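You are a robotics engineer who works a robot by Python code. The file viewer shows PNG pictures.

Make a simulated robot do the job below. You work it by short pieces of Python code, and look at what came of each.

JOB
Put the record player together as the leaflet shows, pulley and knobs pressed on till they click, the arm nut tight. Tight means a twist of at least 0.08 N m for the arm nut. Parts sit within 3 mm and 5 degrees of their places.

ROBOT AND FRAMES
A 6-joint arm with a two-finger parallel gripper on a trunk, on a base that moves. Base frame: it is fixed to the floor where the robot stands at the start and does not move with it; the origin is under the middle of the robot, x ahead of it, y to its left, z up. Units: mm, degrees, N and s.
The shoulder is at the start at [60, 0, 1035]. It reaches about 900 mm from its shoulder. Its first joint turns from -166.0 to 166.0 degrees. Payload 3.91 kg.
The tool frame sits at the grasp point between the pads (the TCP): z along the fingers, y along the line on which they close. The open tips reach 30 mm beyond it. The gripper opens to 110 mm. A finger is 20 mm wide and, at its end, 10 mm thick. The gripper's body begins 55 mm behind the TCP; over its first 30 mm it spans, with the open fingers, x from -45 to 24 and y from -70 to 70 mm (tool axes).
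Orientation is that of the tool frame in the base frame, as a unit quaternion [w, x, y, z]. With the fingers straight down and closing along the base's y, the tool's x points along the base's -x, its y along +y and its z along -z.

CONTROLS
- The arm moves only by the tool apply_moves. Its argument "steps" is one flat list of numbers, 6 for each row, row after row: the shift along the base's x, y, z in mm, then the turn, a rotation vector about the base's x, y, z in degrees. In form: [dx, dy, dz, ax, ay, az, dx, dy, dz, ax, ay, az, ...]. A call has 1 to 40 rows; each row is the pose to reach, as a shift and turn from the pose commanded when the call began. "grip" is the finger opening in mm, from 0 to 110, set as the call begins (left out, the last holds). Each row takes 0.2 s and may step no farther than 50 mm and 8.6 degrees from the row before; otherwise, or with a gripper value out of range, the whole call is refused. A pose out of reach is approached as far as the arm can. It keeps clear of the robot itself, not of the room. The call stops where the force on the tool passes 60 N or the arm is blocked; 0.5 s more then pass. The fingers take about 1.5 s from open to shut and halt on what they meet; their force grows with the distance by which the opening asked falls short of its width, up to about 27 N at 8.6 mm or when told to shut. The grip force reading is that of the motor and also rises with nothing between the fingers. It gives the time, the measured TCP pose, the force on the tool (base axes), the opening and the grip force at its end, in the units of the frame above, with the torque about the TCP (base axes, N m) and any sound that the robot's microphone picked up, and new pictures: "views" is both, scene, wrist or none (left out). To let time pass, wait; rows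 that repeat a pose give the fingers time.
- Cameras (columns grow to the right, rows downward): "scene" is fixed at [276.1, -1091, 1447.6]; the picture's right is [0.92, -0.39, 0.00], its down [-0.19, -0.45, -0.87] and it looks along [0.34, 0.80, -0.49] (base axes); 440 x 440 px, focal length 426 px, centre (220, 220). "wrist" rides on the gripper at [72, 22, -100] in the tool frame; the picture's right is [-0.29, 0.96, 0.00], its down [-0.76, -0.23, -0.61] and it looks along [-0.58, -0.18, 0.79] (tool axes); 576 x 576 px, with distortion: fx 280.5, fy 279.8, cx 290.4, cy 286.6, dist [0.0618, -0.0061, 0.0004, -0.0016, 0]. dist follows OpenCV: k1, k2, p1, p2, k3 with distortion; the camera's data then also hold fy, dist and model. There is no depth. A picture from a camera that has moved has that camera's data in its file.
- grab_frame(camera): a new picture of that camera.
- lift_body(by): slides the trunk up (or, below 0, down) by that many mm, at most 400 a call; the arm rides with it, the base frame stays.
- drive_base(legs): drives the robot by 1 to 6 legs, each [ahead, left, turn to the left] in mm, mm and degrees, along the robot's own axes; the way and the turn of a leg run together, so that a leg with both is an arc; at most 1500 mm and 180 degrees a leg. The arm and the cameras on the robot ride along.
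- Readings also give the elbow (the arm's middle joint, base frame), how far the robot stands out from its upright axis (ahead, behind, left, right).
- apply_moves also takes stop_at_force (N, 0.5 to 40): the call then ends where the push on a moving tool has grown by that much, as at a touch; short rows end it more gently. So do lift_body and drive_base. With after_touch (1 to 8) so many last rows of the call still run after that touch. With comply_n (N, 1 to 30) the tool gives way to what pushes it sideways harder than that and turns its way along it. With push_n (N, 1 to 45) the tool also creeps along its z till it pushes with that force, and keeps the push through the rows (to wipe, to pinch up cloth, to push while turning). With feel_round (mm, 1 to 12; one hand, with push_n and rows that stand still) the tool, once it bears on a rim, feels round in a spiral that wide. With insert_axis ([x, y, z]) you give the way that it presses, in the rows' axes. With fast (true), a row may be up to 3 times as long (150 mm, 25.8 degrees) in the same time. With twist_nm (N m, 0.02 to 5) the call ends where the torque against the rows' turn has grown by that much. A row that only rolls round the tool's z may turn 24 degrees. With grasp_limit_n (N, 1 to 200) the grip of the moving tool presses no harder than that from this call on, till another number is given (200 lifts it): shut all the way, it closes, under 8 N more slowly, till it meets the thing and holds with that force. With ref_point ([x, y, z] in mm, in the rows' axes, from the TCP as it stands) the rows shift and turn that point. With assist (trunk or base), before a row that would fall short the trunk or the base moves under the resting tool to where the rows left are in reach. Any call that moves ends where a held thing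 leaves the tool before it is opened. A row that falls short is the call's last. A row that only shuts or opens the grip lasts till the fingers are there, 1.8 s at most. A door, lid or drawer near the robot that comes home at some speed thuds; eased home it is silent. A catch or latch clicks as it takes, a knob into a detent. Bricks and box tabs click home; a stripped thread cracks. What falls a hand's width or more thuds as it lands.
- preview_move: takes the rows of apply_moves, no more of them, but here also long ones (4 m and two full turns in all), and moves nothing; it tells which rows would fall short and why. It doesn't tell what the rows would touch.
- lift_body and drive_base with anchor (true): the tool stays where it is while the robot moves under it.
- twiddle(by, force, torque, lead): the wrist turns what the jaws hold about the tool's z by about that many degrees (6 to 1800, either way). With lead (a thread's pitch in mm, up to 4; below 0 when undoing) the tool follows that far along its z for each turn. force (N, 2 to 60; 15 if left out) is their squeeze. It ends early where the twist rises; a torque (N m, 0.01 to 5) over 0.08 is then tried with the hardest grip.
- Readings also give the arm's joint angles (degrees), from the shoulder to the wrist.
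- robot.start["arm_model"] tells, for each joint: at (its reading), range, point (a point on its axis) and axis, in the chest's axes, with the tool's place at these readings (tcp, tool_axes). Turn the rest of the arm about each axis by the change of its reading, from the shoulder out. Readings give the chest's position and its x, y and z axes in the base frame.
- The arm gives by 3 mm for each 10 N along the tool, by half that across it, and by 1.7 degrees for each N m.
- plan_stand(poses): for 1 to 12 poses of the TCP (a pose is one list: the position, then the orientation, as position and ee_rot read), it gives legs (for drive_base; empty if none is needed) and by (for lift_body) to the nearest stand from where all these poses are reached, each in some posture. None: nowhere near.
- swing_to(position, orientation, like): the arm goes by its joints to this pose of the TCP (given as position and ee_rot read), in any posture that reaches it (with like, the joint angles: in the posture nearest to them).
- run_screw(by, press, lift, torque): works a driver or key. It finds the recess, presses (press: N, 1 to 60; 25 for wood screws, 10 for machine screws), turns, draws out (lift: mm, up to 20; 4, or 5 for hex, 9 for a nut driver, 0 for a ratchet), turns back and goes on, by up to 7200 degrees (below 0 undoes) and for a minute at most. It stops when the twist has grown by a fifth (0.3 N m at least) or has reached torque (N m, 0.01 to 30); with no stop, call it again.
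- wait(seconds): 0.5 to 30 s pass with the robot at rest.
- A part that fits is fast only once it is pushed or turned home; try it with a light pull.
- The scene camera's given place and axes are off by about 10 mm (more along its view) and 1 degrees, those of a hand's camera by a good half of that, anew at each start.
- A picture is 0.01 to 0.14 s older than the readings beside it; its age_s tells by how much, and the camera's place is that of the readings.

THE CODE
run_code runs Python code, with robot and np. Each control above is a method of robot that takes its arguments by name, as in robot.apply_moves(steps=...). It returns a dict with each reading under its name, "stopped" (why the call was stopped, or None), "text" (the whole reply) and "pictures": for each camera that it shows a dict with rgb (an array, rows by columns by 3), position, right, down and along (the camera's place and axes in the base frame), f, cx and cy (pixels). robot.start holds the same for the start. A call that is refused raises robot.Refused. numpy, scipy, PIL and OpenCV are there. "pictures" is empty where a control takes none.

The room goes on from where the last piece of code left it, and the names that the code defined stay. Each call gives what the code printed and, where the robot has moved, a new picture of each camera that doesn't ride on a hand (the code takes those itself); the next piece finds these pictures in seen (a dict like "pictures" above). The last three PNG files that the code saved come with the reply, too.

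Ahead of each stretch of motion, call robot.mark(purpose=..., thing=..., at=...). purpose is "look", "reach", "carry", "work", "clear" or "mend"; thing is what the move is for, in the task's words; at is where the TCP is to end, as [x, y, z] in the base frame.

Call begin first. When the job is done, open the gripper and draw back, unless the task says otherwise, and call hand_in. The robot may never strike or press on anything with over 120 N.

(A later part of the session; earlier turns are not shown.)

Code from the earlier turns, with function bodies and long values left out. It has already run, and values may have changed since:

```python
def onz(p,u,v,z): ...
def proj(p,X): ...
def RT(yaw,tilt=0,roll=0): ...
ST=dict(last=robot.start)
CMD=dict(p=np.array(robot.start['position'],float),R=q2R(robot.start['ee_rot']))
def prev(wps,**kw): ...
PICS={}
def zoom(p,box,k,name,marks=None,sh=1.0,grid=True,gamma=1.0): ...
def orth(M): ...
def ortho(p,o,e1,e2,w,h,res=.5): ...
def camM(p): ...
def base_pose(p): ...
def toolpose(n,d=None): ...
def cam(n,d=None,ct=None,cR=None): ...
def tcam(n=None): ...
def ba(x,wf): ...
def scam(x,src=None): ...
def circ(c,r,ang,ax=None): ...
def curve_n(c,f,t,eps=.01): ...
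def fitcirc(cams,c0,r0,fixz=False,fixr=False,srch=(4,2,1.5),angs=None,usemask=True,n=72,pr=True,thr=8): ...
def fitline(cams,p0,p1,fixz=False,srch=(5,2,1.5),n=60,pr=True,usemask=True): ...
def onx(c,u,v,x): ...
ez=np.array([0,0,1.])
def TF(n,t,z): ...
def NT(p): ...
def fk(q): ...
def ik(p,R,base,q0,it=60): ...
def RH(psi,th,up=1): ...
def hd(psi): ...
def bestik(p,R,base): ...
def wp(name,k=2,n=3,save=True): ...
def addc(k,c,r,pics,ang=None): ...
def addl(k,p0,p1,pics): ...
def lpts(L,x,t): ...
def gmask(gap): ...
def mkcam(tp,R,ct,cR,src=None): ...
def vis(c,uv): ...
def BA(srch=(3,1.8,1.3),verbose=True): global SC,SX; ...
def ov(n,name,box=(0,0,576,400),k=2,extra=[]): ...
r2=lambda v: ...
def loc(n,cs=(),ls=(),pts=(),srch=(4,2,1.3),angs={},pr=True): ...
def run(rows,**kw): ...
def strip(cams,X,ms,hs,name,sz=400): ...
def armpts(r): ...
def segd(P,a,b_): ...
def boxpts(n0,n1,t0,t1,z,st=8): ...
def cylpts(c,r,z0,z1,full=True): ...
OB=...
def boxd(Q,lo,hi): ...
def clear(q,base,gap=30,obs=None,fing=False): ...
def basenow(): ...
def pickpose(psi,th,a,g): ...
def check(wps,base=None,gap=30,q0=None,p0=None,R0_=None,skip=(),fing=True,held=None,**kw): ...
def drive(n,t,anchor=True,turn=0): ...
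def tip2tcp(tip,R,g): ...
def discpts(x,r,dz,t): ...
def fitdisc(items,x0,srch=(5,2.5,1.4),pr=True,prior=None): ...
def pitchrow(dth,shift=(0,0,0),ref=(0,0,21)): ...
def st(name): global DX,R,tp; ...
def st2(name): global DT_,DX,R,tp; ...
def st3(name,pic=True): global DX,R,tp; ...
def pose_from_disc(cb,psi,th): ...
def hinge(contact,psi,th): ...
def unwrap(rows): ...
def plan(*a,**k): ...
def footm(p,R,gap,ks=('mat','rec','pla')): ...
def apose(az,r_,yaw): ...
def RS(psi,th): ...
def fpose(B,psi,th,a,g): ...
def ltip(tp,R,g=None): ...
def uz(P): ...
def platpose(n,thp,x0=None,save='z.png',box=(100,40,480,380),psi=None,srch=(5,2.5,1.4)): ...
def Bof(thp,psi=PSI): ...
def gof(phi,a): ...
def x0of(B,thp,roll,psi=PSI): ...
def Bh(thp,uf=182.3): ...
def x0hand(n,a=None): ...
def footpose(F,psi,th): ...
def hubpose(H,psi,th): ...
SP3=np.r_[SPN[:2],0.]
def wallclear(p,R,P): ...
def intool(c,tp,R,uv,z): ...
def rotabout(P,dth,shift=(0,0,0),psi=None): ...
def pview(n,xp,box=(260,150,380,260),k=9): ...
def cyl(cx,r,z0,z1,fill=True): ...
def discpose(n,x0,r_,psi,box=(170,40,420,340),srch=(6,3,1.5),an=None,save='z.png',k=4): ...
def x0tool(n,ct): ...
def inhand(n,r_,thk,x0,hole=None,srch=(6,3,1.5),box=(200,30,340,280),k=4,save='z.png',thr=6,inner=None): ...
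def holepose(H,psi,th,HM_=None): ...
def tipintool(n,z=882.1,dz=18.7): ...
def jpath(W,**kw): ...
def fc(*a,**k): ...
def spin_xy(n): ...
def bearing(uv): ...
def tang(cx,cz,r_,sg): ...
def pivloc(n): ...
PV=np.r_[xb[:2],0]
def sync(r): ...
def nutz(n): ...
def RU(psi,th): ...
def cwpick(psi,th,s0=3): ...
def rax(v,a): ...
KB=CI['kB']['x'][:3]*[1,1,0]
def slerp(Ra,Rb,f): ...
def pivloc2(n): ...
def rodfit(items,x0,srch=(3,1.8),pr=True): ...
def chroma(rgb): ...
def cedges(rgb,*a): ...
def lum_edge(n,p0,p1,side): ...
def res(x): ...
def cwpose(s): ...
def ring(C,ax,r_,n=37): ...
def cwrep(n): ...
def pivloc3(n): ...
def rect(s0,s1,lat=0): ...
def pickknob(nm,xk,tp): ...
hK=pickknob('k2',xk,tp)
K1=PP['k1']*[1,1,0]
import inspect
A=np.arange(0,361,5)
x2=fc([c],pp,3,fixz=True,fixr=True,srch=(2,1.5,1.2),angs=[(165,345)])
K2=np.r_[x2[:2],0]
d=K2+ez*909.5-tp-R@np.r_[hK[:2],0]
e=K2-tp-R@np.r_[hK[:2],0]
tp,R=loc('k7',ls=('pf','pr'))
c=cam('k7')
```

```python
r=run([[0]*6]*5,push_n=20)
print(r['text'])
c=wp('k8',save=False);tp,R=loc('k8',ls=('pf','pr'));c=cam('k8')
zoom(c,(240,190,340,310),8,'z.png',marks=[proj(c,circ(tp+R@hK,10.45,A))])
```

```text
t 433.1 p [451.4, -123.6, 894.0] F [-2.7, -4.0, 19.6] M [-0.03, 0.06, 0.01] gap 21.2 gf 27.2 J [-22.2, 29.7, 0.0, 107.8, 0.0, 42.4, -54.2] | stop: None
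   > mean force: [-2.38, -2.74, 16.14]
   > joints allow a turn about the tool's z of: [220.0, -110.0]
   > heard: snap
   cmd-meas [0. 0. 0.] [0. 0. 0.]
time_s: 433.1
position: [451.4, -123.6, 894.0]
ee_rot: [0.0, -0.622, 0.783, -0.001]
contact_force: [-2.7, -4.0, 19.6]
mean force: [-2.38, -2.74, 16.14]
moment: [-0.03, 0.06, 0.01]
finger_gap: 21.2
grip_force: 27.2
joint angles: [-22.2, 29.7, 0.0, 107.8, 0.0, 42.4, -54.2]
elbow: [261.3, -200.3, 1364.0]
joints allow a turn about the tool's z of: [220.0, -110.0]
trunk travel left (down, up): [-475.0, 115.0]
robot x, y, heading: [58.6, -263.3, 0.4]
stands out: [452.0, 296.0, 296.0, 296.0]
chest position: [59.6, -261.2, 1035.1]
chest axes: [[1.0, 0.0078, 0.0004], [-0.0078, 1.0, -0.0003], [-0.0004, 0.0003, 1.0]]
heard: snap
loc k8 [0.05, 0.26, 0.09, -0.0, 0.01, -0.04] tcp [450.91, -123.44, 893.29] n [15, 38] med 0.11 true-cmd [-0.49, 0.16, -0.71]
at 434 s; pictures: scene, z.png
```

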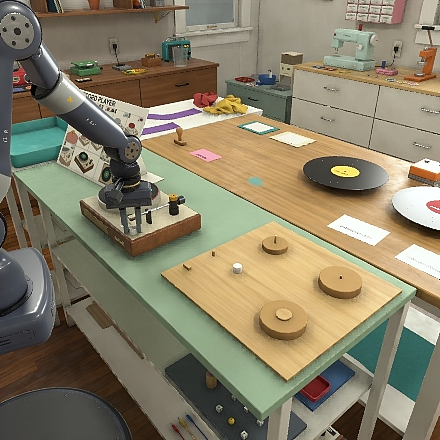

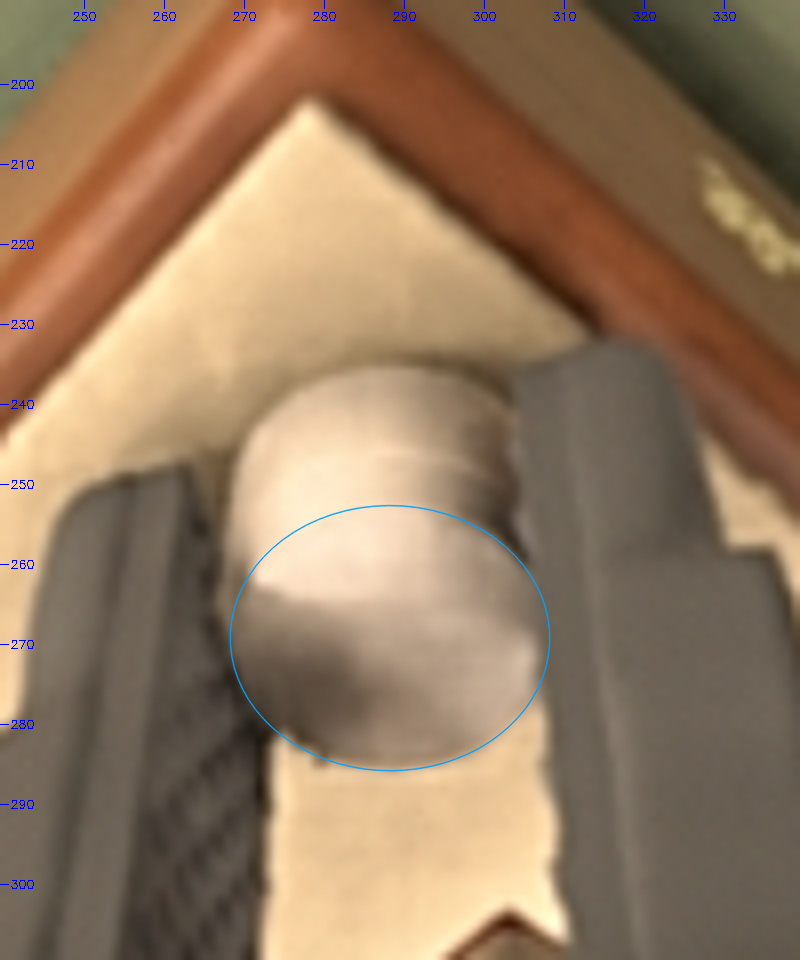

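```python
robot.mark(purpose='clear',thing='knob (VOLUME)',at=[451,-123,935])
r=run([[0,0,0,0,0,0]],grip=30)
c=wp('k9',save=False);tp,R=loc('k9',ls=('pf','pr'));c=cam('k9')
xk=fc([c],K2+ez*876.6,10.45,fixr=True,srch=(3,2,1.5));print(R.T@(xk[:3]-tp))
zoom(c,(240,190,340,310),8,'z.png',marks=[proj(c,circ(K2+ez*876.6,10.45,A))])
```

```text
t 435.4 p [451.4, -123.6, 893.6] F [-0.3, 0.6, -0.2] M [0.01, -0.02, 0.01] gap 30.4 gf 0.1 J [-22.3, 29.5, 0.0, 108.1, -0.3, 42.3, -53.9] | stop: None
   > mean force: [-0.51, -0.72, 0.94]
   > joints allow a turn about the tool's z of: [220.0, -110.0]
   cmd-meas [0.  0.  0.4] [0.18 0.14 0.  ]
loc k9 [-0.33, 0.53, 0.09, -0.0, 0.01, -0.03] tcp [450.92, -123.64, 893.03] n [13, 38] med 0.12 true-cmd [-0.48, -0.04, -0.97]
c [451.19, -123.08, 876.38] dia 20.90 med 0.24 [53]
[-0.66 -0.07 16.65]
at 436 s; pictures: scene, z.png
```

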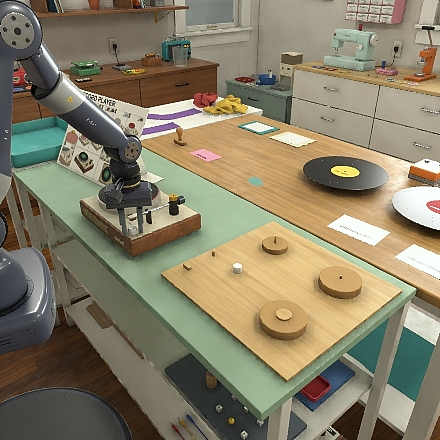

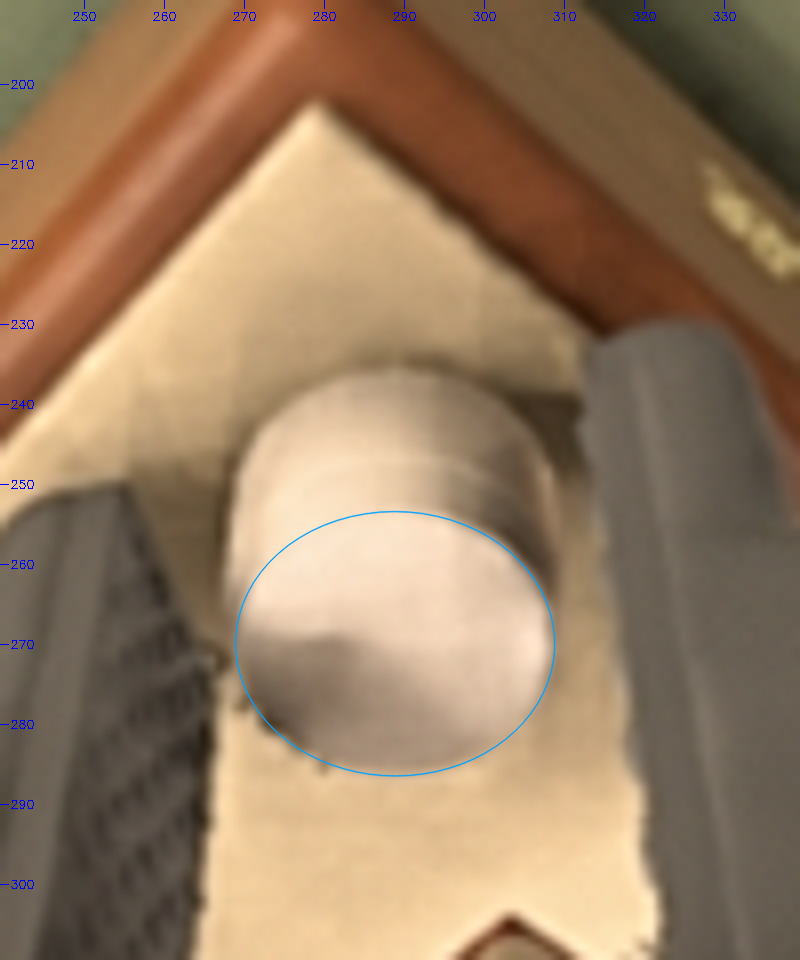

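```python
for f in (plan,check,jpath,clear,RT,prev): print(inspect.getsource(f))
print(OB)
print(NT(SP3),NT(PV),NT(K1),NT(KB))
print([k for k in PICS][-16:])
for k in [k for k in PICS][-16:]: print(k,PICS[k]['tcp'],PICS[k]['gap'],np.degrees(np.arctan2(-PICS[k]['R'][1,0],-PICS[k]['R'][0,0])).round(1))
```

```text
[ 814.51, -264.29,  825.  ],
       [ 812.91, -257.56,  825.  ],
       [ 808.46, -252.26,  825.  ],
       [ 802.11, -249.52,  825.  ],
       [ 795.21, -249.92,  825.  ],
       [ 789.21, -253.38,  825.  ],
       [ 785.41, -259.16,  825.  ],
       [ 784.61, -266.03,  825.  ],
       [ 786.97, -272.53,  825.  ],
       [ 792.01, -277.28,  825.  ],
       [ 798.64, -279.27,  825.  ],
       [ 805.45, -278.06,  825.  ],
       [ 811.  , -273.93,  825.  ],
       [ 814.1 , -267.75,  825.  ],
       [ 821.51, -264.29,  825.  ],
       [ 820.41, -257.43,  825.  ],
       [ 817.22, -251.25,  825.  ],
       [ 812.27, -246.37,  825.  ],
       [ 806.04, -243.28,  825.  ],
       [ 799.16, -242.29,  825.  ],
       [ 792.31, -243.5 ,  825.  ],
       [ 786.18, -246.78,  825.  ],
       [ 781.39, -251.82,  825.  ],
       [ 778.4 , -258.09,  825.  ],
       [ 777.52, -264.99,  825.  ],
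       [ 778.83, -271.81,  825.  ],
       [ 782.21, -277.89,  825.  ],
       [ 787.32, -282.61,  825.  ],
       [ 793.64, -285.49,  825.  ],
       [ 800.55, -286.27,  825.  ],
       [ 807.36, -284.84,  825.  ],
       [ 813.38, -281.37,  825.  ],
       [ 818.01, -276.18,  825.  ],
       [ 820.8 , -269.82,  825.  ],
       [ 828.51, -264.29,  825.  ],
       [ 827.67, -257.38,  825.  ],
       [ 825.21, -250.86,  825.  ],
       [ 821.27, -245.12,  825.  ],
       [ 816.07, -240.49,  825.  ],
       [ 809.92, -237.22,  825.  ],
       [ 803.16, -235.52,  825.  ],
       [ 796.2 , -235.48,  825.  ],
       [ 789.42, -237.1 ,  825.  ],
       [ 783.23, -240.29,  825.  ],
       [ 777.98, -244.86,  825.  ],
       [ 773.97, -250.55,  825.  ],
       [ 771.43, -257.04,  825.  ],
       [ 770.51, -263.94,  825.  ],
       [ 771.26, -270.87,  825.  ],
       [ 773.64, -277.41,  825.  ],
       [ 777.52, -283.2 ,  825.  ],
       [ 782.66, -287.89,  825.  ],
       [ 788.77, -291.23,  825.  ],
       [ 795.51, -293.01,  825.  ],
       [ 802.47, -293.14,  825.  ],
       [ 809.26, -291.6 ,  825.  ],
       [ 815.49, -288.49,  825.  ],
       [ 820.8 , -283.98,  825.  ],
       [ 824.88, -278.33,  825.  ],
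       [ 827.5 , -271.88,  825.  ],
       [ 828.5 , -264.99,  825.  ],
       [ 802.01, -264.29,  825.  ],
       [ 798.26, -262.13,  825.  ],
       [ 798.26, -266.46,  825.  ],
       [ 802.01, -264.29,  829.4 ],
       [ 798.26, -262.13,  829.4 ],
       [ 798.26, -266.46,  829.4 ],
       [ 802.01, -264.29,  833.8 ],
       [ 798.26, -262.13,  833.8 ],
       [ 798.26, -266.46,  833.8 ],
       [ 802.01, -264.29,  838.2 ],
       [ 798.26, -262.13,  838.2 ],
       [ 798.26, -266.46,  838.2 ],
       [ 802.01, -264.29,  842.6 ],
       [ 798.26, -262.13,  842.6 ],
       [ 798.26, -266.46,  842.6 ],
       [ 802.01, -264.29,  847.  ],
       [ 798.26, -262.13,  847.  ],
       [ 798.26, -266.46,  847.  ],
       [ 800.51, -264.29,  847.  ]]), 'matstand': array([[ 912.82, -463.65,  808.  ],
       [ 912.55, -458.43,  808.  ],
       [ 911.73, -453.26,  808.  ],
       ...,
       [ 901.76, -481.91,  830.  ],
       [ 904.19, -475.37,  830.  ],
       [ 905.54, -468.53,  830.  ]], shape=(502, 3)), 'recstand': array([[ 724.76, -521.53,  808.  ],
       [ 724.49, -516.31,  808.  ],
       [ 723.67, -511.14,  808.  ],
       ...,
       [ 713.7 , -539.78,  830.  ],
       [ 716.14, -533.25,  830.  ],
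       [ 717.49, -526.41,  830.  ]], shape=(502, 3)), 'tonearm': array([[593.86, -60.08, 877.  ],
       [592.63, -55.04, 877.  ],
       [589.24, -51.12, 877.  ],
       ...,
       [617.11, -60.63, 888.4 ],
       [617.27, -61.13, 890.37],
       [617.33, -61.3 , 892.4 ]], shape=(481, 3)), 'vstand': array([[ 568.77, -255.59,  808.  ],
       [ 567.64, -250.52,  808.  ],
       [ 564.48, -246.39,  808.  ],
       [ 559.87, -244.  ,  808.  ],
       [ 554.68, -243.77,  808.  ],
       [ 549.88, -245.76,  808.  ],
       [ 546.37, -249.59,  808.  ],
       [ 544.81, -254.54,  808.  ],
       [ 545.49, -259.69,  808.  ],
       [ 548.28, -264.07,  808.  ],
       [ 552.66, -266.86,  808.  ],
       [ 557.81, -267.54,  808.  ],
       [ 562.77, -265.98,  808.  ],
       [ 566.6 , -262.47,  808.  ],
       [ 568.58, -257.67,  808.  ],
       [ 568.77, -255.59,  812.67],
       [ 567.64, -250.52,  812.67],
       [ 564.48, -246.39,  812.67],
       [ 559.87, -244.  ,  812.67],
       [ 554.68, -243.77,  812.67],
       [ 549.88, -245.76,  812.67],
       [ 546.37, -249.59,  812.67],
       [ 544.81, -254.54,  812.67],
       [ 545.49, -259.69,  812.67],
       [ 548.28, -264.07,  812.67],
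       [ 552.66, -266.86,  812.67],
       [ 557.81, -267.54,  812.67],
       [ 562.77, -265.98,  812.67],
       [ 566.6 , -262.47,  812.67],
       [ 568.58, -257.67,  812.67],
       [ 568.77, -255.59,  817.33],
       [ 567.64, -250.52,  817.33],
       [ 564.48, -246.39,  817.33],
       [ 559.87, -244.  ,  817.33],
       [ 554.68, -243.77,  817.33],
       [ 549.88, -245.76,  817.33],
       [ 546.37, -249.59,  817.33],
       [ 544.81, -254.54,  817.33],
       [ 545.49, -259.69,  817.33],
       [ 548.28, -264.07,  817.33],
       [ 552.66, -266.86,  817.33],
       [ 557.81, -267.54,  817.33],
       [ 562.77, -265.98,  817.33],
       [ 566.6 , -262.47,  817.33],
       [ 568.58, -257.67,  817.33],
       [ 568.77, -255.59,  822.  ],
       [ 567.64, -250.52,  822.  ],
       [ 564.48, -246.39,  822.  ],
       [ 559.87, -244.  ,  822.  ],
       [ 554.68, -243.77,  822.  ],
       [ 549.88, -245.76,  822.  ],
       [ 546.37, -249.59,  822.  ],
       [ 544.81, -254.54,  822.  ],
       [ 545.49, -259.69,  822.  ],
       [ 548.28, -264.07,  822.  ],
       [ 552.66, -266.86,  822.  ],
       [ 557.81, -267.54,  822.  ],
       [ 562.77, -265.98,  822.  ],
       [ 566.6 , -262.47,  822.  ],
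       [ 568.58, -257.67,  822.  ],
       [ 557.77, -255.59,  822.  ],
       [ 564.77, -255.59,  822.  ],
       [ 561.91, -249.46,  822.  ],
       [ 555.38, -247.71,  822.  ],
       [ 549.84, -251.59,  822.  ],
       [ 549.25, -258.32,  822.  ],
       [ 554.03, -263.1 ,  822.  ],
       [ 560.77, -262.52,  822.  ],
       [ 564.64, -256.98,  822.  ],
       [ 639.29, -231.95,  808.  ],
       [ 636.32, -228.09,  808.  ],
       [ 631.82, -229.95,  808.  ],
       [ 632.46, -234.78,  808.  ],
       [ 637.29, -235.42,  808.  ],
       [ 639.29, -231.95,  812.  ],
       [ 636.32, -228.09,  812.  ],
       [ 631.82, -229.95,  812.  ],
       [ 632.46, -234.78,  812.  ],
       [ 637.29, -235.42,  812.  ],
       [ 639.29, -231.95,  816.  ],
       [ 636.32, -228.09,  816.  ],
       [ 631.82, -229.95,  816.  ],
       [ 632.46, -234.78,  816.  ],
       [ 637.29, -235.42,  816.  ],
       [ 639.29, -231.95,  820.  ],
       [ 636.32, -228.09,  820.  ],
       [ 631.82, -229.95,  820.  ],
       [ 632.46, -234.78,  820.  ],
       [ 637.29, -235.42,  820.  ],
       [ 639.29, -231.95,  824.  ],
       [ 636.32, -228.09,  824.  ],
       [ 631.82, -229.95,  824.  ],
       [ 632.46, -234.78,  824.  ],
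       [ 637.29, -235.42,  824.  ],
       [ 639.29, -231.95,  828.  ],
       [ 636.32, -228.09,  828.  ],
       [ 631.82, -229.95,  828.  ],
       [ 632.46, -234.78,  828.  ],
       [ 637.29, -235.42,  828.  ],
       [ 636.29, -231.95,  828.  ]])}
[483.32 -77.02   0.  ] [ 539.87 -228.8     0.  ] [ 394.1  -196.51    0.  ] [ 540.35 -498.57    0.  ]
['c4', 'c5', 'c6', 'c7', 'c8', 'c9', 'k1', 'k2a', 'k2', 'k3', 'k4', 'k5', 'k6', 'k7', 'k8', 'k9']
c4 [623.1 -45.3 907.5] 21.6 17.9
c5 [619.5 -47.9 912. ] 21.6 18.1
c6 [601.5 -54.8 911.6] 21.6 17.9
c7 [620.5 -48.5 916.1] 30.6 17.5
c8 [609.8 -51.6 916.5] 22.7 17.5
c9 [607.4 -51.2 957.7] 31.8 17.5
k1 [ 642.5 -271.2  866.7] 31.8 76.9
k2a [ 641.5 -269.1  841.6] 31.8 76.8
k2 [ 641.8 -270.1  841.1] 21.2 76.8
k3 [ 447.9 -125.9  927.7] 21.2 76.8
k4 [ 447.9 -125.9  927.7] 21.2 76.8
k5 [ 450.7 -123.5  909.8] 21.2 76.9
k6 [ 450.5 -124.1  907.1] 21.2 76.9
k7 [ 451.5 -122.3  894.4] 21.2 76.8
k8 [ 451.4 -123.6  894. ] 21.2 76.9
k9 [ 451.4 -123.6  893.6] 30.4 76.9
at 436 s; pictures: none, as the robot has not moved
```

```python
print({k:(len(v),round(float(np.max(v[:,2])),1)) for k,v in OB.items()})
```

```text
{'plinth': (1840, 857.5), 'pivot': (273, 909.0), 'rest': (252, 901.0), 'spindle': (108, 901.0), 'shafts': (152, 875.0), 'table': (4042, 800.3), 'board': (2808, 808.4), 'leaflet': (1105, 1058.8), 'knobs': (79, 825.4), 'idler': (116, 882.0), 'platter': (1231, 896.5), 'stand': (289, 847.0), 'matstand': (502, 830.0), 'recstand': (502, 830.0), 'tonearm': (481, 914.5), 'vstand': (100, 828.0)}
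at 436 s; pictures: none, as the robot has not moved
```

```python
p=CMD['p'].copy();RK2=RT(100)
W=[(p*[1,1,0]+ez*918,CMD['R']),(p*[1,1,0]+(KB-K2)*.12+ez*930,slerp(CMD['R'],RK2,.15)),(KB+(K2-KB)*.15+ez*895,slerp(CMD['R'],RK2,.9)),(KB+ez*868,RK2)]
q=check(W,gap=32,skip=('shafts',))
W2=[(KB+ez*872,RK2),(KB+(K1-KB)*.25+ez*930,RK2),(KB+(K1-KB)*.6+ez*956,RK2),(K1+(KB-K1)*.08+ez*952,RK2),(K1+ez*938,RK2),(K1+ez*928,RK2),(K1+ez*893,RK2)]
check(W2,gap=22,q0=q,p0=KB+ez*841,R0_=RK2,held=(np.array([0,0,25.]),np.array([0,0,1.]),11.5,8.5),skip=('knobs','shafts'))
print(plan(W).round(1))
```

```text
9 rows, ik err 0.0, max dq 8 end q [   7.   54.   68.    0.   58. -106.] {'plinth': (26.7, 'fing', 0), 'rest': (33.4, 'fing', 0), 'table': (37.7, 'fing', 8), 'board': (29.6, 'fing', 8), 'knobs': (12.6, 'fing', 8), 'tonearm': (3.8, 'fing', 0)}
12 rows, ik err 0.0, max dq 6 end q [-30.  30. 107.   0.  43. -69.] {'plinth': (2.0, 'held', 11), 'rest': (27.0, 'fing', 8), 'table': (27.0, 'held', 0), 'board': (18.9, 'held', 0), 'platter': (35.6, 'fing', 11), 'tonearm': (10.5, 'fing', 11)}
[[   0.     0.    20.2    0.     0.     0. ]
 [  25.6  -23.5   36.     0.     0.     3.6]
 [  55.   -50.4   29.3    0.     0.     6.9]
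 [  84.4  -77.4   22.6    0.     0.    10.1]
 [ 113.9 -104.4   16.     0.     0.1   13.5]
 [ 143.3 -131.3    9.3    0.1    0.1   16.7]
 [ 172.7 -158.3    2.6    0.1    0.1   20.1]
 [ 199.  -182.4  -15.3    0.1    0.1   22.2]
 [ 211.7 -194.   -26.     0.1    0.1   23.1]]
at 436 s; pictures: none, as the robot has not moved
```

```python
rows=plan(W);rows=np.vstack([[0,0,13,0,0,0],[2,-3,33,0,0,0],rows[1:]]);rows[2,2]=39
robot.mark(purpose='reach',thing='knob (TONE)',at=[float(KB[0]),float(KB[1]),841.5])
r=run(rows,grip=32)
c=wp('k10');tp,R=toolpose('k10')
xk=fc([c],KB+ez*825.3,10.5,fixz=True,srch=(5,3,1.5));print(R.T@(xk[:3]-tp),tp)
zoom(c,(240,180,340,310),8,'z.png',marks=[proj(c,circ(xk[:3],xk[3],A))])
```

```text
t 438.5 p [665.4, -316.5, 858.7] F [0.2, 0.1, 0.6] M [0.0, -0.03, -0.01] gap 32.4 gf 0.0 J [6.3, 54.8, 0.0, 67.4, 0.1, 57.8, -105.7] | stop: None
   > joints allow a turn about the tool's z of: [270.0, -60.0]
   cmd-meas [-2.34 -1.14  9.3 ] [-0.07 -0.09  0.18]
c [662.3, -318.33, 825.3] dia 21.08 med 0.12 [55]
[ 1.02  3.5  33.47] [ 665.67 -316.8   858.77]
at 438 s; pictures: scene, k10.png, z.png
```

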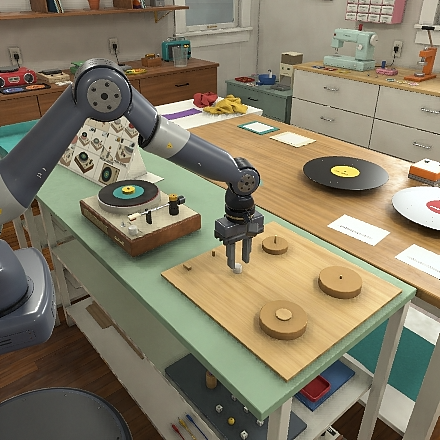

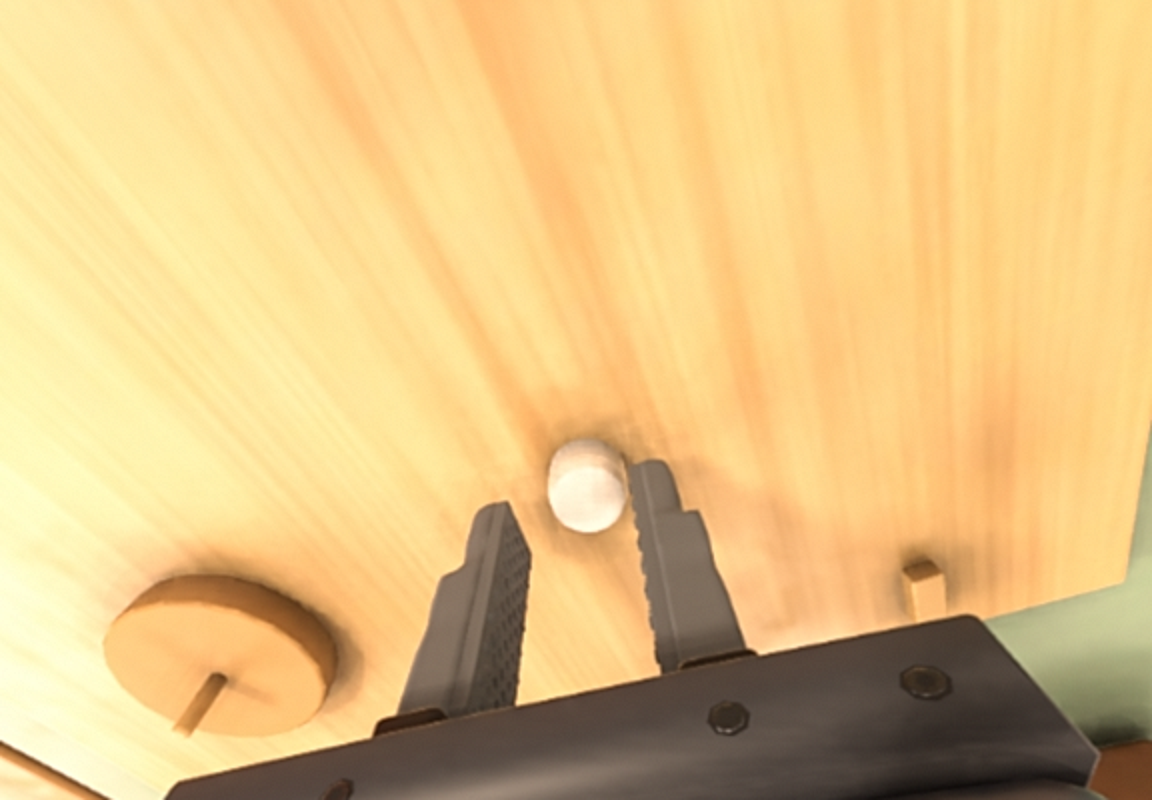

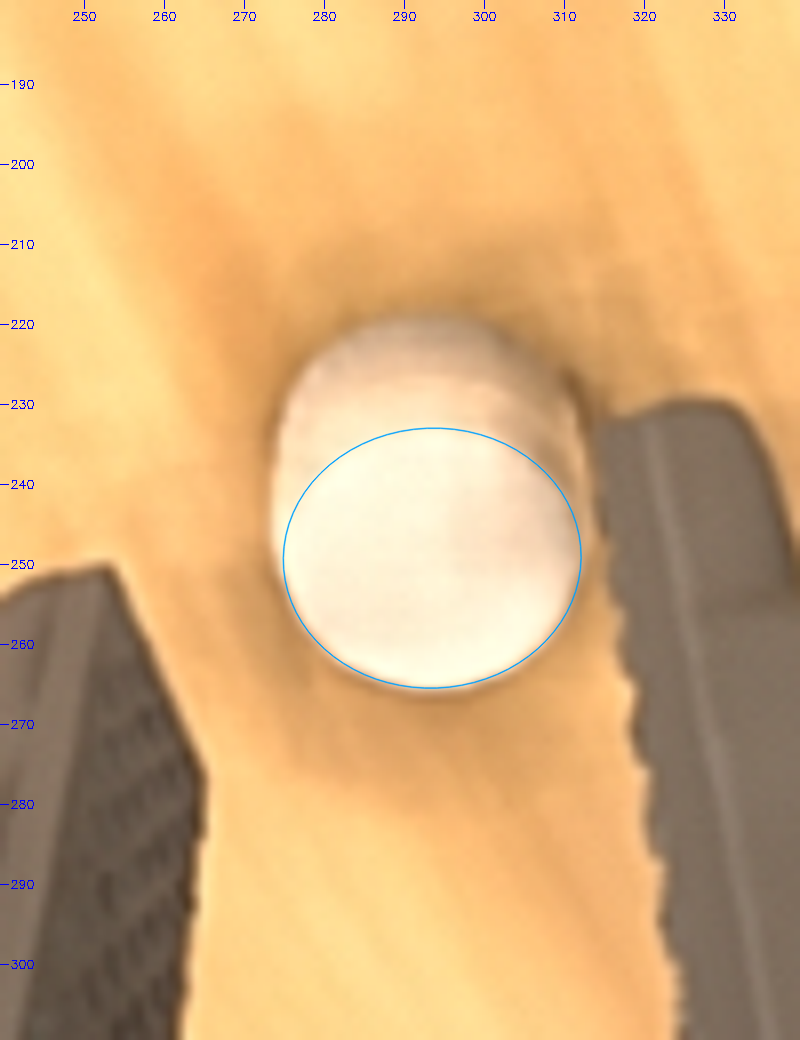

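```python
CMD['p']=np.array(ST['last']['position'],float)
print(ST['last']['chest position'])
hK=pickknob('k11',xk,tp)
```

```text
[60.9, -260.6, 1034.8]
t 439.7 p [661.7, -317.9, 842.8] F [-0.2, -0.5, -0.3] M [0.03, 0.02, 0.0] gap 32.4 gf 0.1 J [6.5, 55.9, 0.0, 68.8, 0.1, 55.3, -105.9] | stop: None
   > joints allow a turn about the tool's z of: [270.0, -60.0]
   cmd-meas [ 1.    0.18 -1.27] [ 0.01 -0.16  0.18]
c [662.79, -318.05, 825.3] dia 20.90 med 0.24 [61]
[-0.47 -1.44 17.16] [ 661.51 -318.77  842.46]
t 440.2 p [662.0, -316.5, 842.3] F [0.3, -0.3, 0.0] M [0.02, 0.02, 0.03] gap 22.1 gf 26.8 J [6.4, 55.9, 0.0, 68.8, 0.0, 55.4, -106.3] | stop: None
   > mean force: [0.23, -0.38, -0.12]
   > joints allow a turn about the tool's z of: [270.0, -60.0]
   cmd-meas [ 0.7  -1.22 -0.77] [ 0.1  -0.24 -0.3 ]
c [661.79, -318.61, 825.3] dia 20.90 med 0.18 [26]
in hand [ 0.73  0.3  16.32] [ 662.04 -317.83  841.62]
at 440 s; pictures: scene, z.png
```

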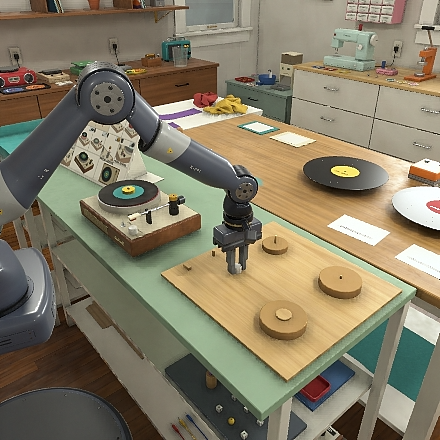

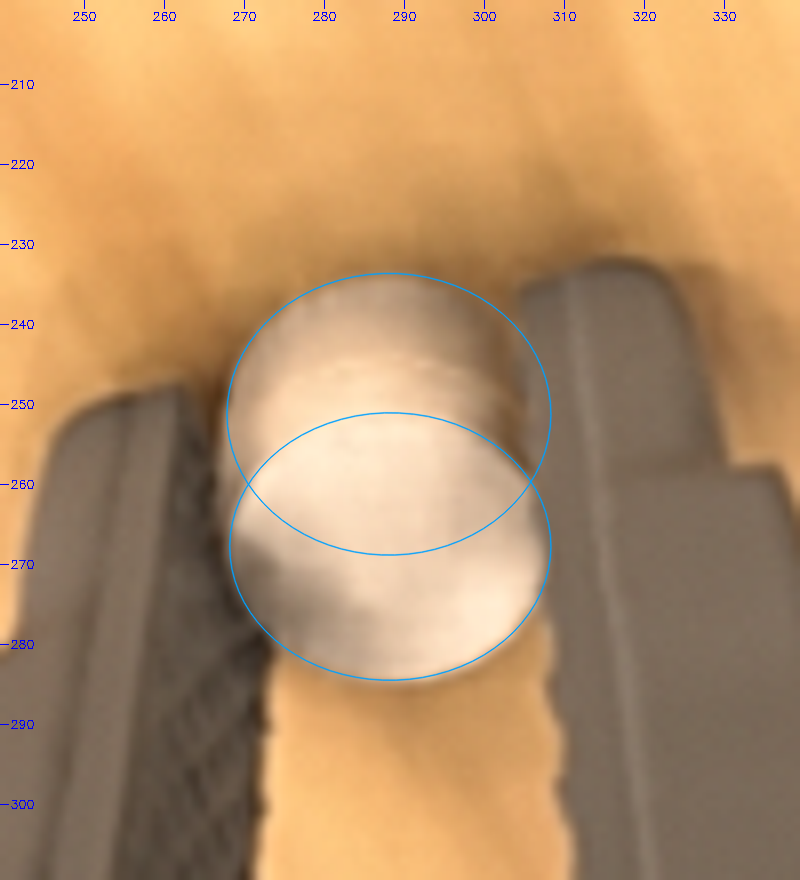

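```python
p=CMD['p']*[1,1,0];RK2=CMD['R'].copy();T=K1-RK2@np.r_[hK[:2],0]+[1.,0,0]
W2=[(p+ez*868,RK2),(p+(T-p)*.22+ez*925,RK2),(p+(T-p)*.6+ez*954,RK2),(T+(p-T)*.08+ez*950,RK2),(T+ez*938,RK2),(T+ez*928,RK2)]
check(W2,gap=22,held=(np.array([0,0,25.]),np.array([0,0,1.]),11.5,8.5),skip=('knobs','shafts'))
rows=plan(W2);print(rows.round(1))
robot.mark(purpose='carry',thing='knob (TONE)',at=[float(K1[0]),float(K1[1]),894])
r=run(rows)
c=wp('k12');tp,R=loc('k12',ls=('pf',));c=cam('k12')
zoom(c,(240,180,340,310),8,'z.png',marks=[proj(c,circ(K1+ez*859.4,7.6,A)),proj(c,circ(tp+R@hK,10.45,A))])
```

```text
11 rows, ik err 0.0, max dq 6 end q [-31.  26. 105.   0.  49. -69.] {'plinth': (37.0, 'held', 10), 'rest': (25.6, 'fing', 8), 'table': (27.6, 'held', 0), 'board': (19.5, 'held', 0), 'platter': (39.2, 'fing', 10), 'tonearm': (13.2, 'held', 9)}
[[   0.     0.    19.9    0.     0.     0. ]
 [ -17.7   19.3   46.7    0.     0.     0. ]
 [ -39.    42.4   71.     0.     0.     0. ]
 [ -62.7   68.1   87.7    0.     0.     0. ]
 [ -88.9   96.5   96.6    0.     0.     0. ]
 [-115.1  125.   105.4    0.     0.     0. ]
 [-141.5  153.6  112.2    0.     0.     0. ]
 [-168.4  182.8  110.7    0.     0.     0. ]
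 [-195.3  212.   109.2    0.     0.     0. ]
 [-221.   239.9  100.5    0.     0.     0. ]
 [-227.1  246.6   86.5    0.     0.     0. ]]
t 442.9 p [432.2, -71.1, 928.5] F [0.6, 0.0, 0.6] M [-0.01, 0.0, -0.01] gap 22.1 gf 26.8 J [-30.6, 25.5, 0.0, 105.2, 0.1, 49.4, -69.4] | stop: None
   > joints allow a turn about the tool's z of: [240.0, -100.0]
   cmd-meas [ 3.42 -0.07 -0.5 ] [ 0.1  -0.24 -0.3 ]
loc k12 [0.45, 0.14, 0.05, 0.0, -0.01, -0.01] tcp [432.5, -72.03, 928.48] n [13] med 0.18 true-cmd [-3.13, -0.86, 0.48]
at 443 s; pictures: scene, k12.png, z.png
```

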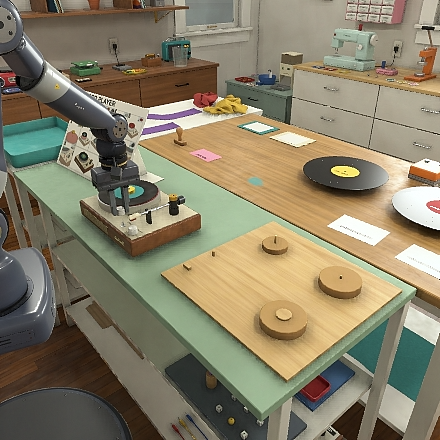

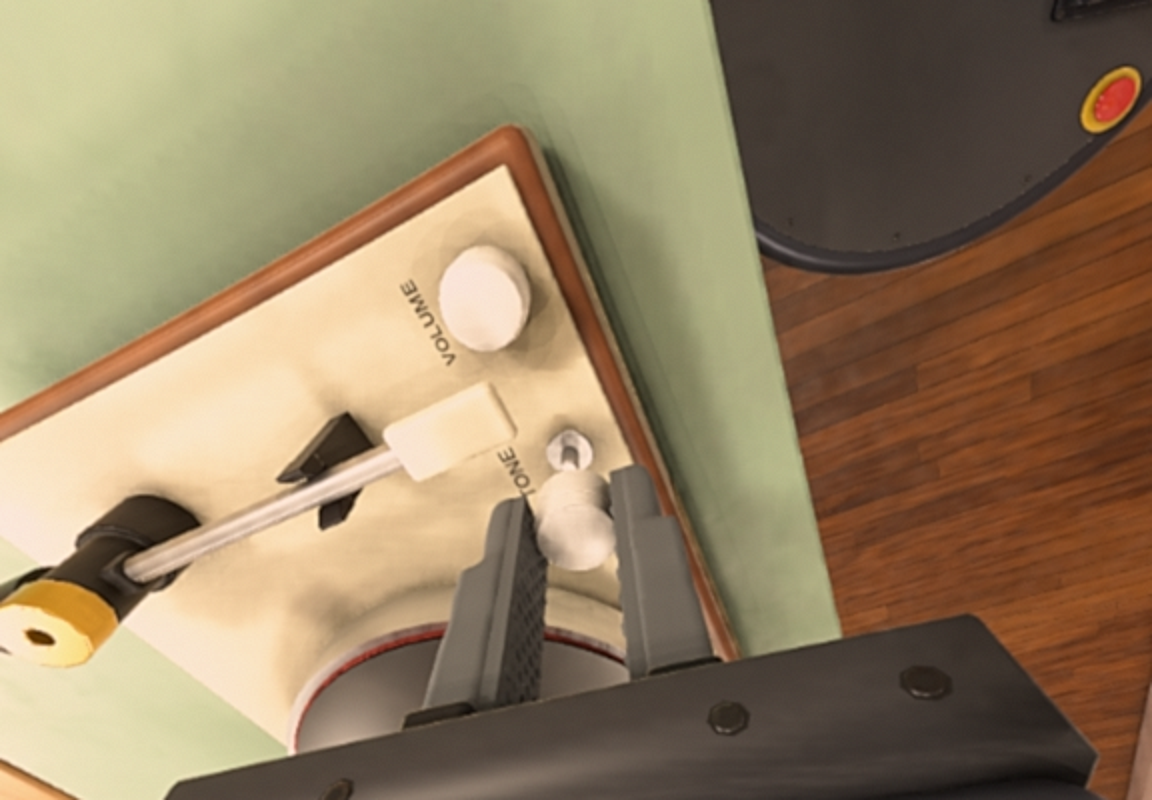

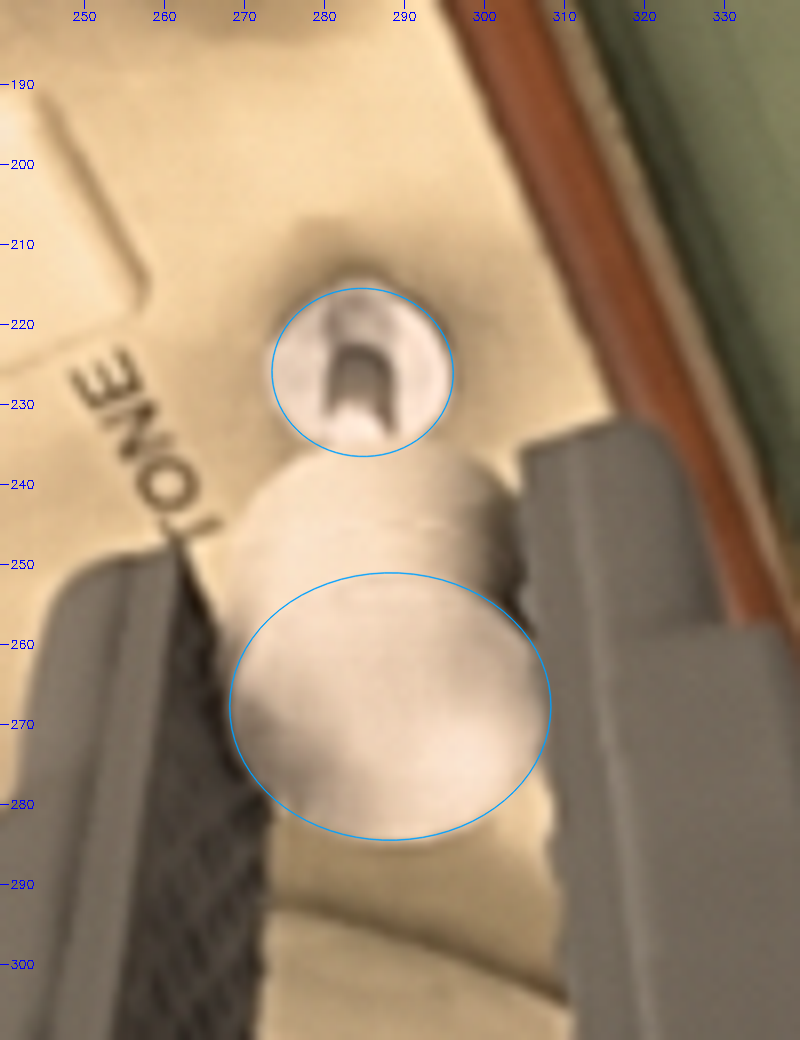

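```python
tp,R=loc('k12',ls=('pf','pr'));c=cam('k12')
pp=onz(c,284.6,226.8,859.4)
x2=fc([c],pp,3,fixz=True,fixr=True,srch=(2,1.5,1.2),angs=[(190,370)]);print(x2,R.T@(x2[:3]-tp)-hK)
xs=fc([c],K2+ez*876.4,10.45,fixr=True,srch=(3,2,1.5))
xh=fc([c],tp+R@hK,10.45,fixr=True,fixz=True,srch=(2,1.5));print(R.T@(xh[:3]-tp))
zoom(c,(266,210,306,244),20,'z.png',marks=[proj(c,circ(x2[:3],7.6,A)),proj(c,circ(x2[:3],x2[3],A)),proj(c,circ(x2[:3]+ez*11,x2[3],A))])
```

```text
loc k12 [0.73, -0.79, 0.06, -0.01, -0.01, -0.02] tcp [432.78, -72.97, 928.49] n [14, 33] med 0.04 true-cmd [-2.84, -1.79, 0.49]
c [435.0, -72.66, 859.4] dia 6.00 med 0.10 [72]
[435.   -72.66 859.4    3.  ] [-0.6  -2.82 52.76]
c [451.05, -123.28, 876.43] dia 20.90 med 0.10 [57]
c [432.56, -73.58, 912.17] dia 20.90 med 0.14 [23]
[ 0.57  0.27 16.32]
at 443 s; pictures: z.png
```

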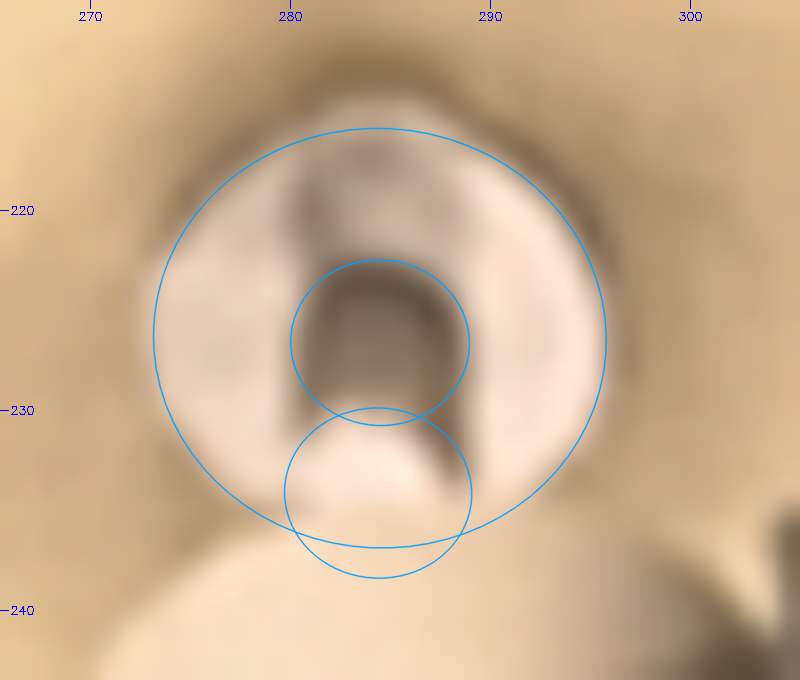

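```python
K1=np.r_[x2[:2],0];hK=np.array([.62,.2,16.32])
d=K1+ez*907.5-tp-R@np.r_[hK[:2],0];print(d);d[:2]*=.8
r=run([np.r_[d*[k,k,0]+ez*d[2]*j,0,0,0] for k,j in[(.6,.3),(1,.7),(1,1)]],stop_at_force=4)
c=wp('k13',save=False);tp,R=loc('k13',ls=('pf','pr'));c=cam('k13')
print(R.T@(K1+ez*872-tp)-hK)
xs=fc([c],K2+ez*876.4,10.45,fixr=True,srch=(3,2,1.5))
zoom(c,(240,190,340,310),8,'z.png',marks=[proj(c,circ(K1+ez*859.4,7.6,A))])
```

```text
[  2.31   0.95 -20.99]
t 444.1 p [434.5, -71.1, 908.6] F [-0.5, 0.6, 0.7] M [-0.02, -0.03, -0.02] gap 22.1 gf 26.9 J [-30.6, 28.4, 0.0, 105.6, 0.1, 46.1, -69.4] | stop: None
   > joints allow a turn about the tool's z of: [240.0, -100.0]
   cmd-meas [ 2.97  0.69 -1.59] [ 0.1  -0.24 -0.3 ]
loc k13 [0.48, 0.08, 0.05, 0.0, -0.0, -0.02] tcp [435.29, -71.49, 909.14] n [13, 30] med 0.04 true-cmd [-2.18, -1.08, 2.13]
[ 0.46  0.16 20.83]
c [451.04, -123.35, 877.54] dia 20.90 med 0.12 [56]
at 444 s; pictures: scene, z.png
```

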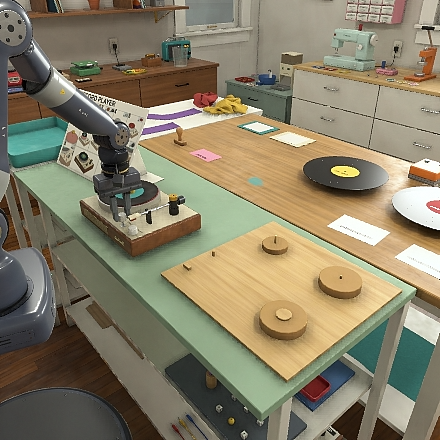

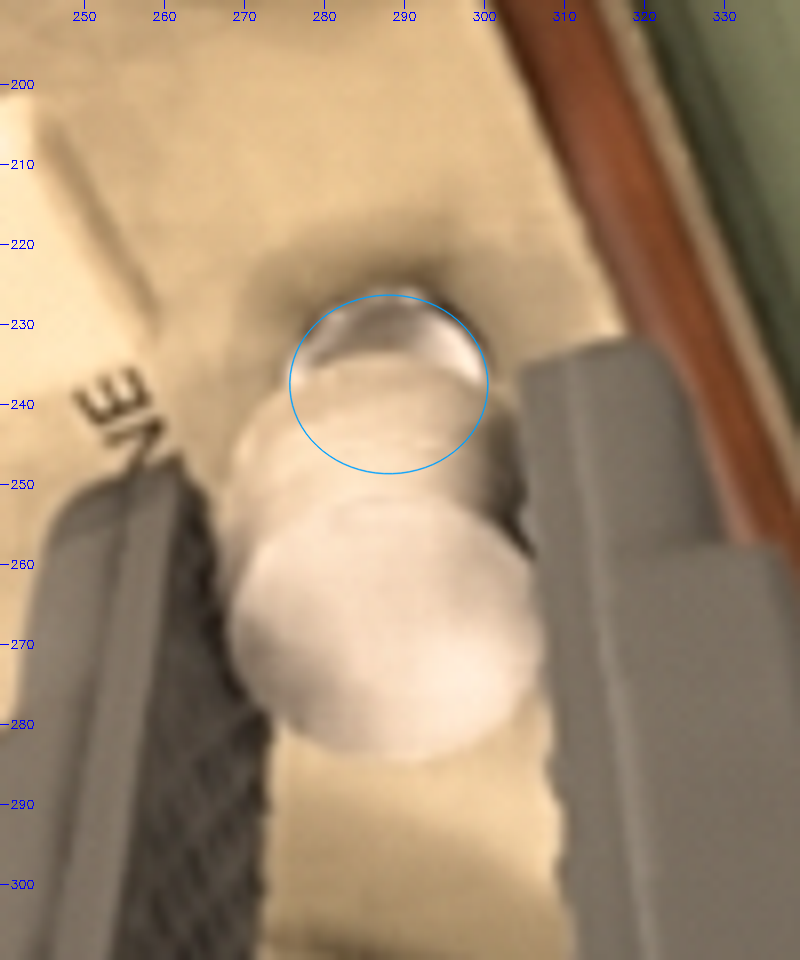

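```python
robot.mark(purpose='work',thing='knob (TONE): press on',at=[435,-72,893])
e=R@np.array([.25,.1,0])
r=run([[e[0],e[1],-z,0,0,0] for z in (2,4,6,8,10,12,13)],stop_at_force=5)
c=wp('k14',save=False);tp,R=loc('k14',ls=('pf','pr'));c=cam('k14')
print(R.T@(K1+ez*872-tp)-hK)
zoom(c,(240,190,340,310),8,'z.png',marks=[proj(c,circ(tp+R@hK,10.45,A))])
```

```text
t 446.0 p [433.8, -71.9, 896.1] F [1.8, -3.2, 1.0] M [-0.12, -0.07, 0.01] gap 22.1 gf 27.4 J [-30.8, 30.2, 0.0, 106.1, -0.3, 43.8, -68.9] | stop: None
   > joints allow a turn about the tool's z of: [240.0, -100.0]
   cmd-meas [ 3.62  1.23 -2.09] [ 0.25 -0.06 -0.46]
loc k14 [1.23, 0.1, 0.14, 0.0, -0.01, -0.04] tcp [434.72, -71.58, 895.53] n [10, 27] med 0.1 true-cmd [-2.7, -0.91, 1.51]
[ 0.4  -0.32  7.21]
at 446 s; pictures: scene, z.png
```

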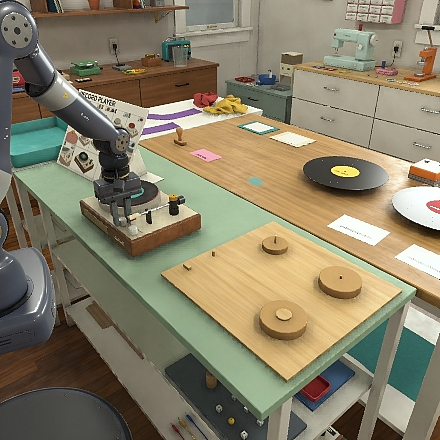

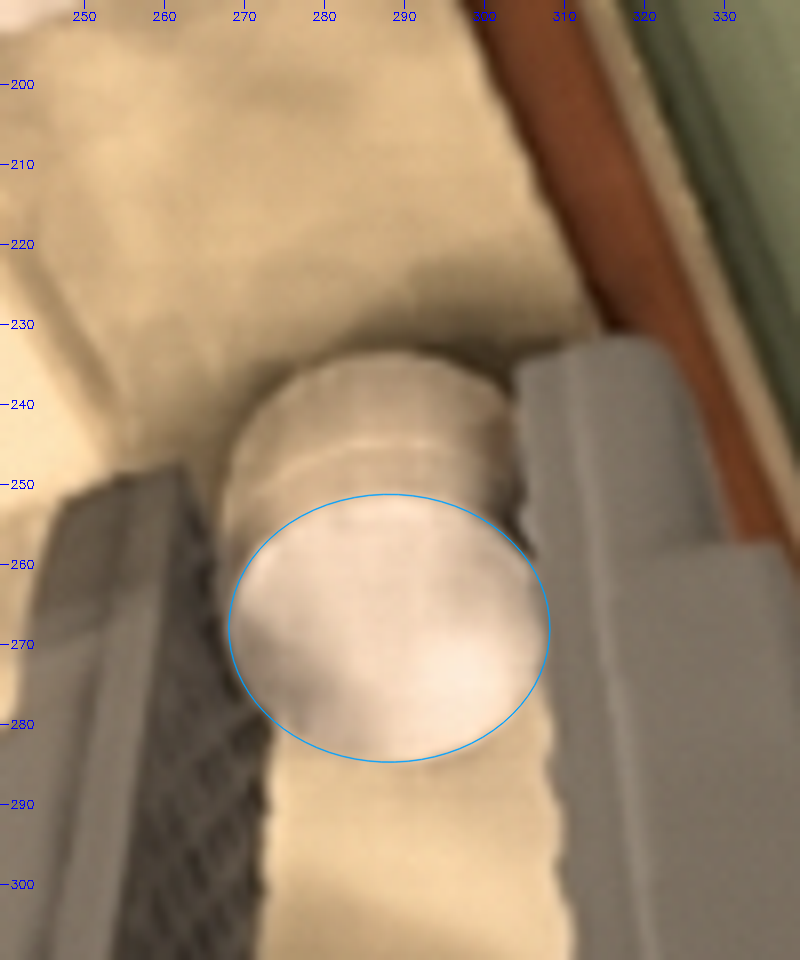

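```python
r=run([[.2,-.4,0,0,0,0]]*6,push_n=20)
c=wp('k15',save=False);tp,R=loc('k15',ls=('pf','pr'));c=cam('k15')
zoom(c,(240,190,340,310),8,'z.png',marks=[proj(c,circ(tp+R@hK,10.45,A))])
```

```text
t 447.5 p [434.5, -71.9, 892.9] F [0.1, -4.5, 17.8] M [-0.12, 0.02, 0.0] gap 22.1 gf 27.0 J [-30.7, 30.6, 0.0, 106.2, -0.2, 43.2, -69.1] | stop: None
   > mean force: [-0.12, -4.51, 17.73]
   > joints allow a turn about the tool's z of: [240.0, -100.0]
   > heard: snap
   cmd-meas [0. 0. 0.] [0. 0. 0.]
loc k15 [0.59, -0.09, 0.06, -0.0, -0.0, -0.03] tcp [435.02, -72.11, 892.84] n [9, 26] med 0.06 true-cmd [0.52, -0.21, -0.06]
at 448 s; pictures: scene, z.png
```

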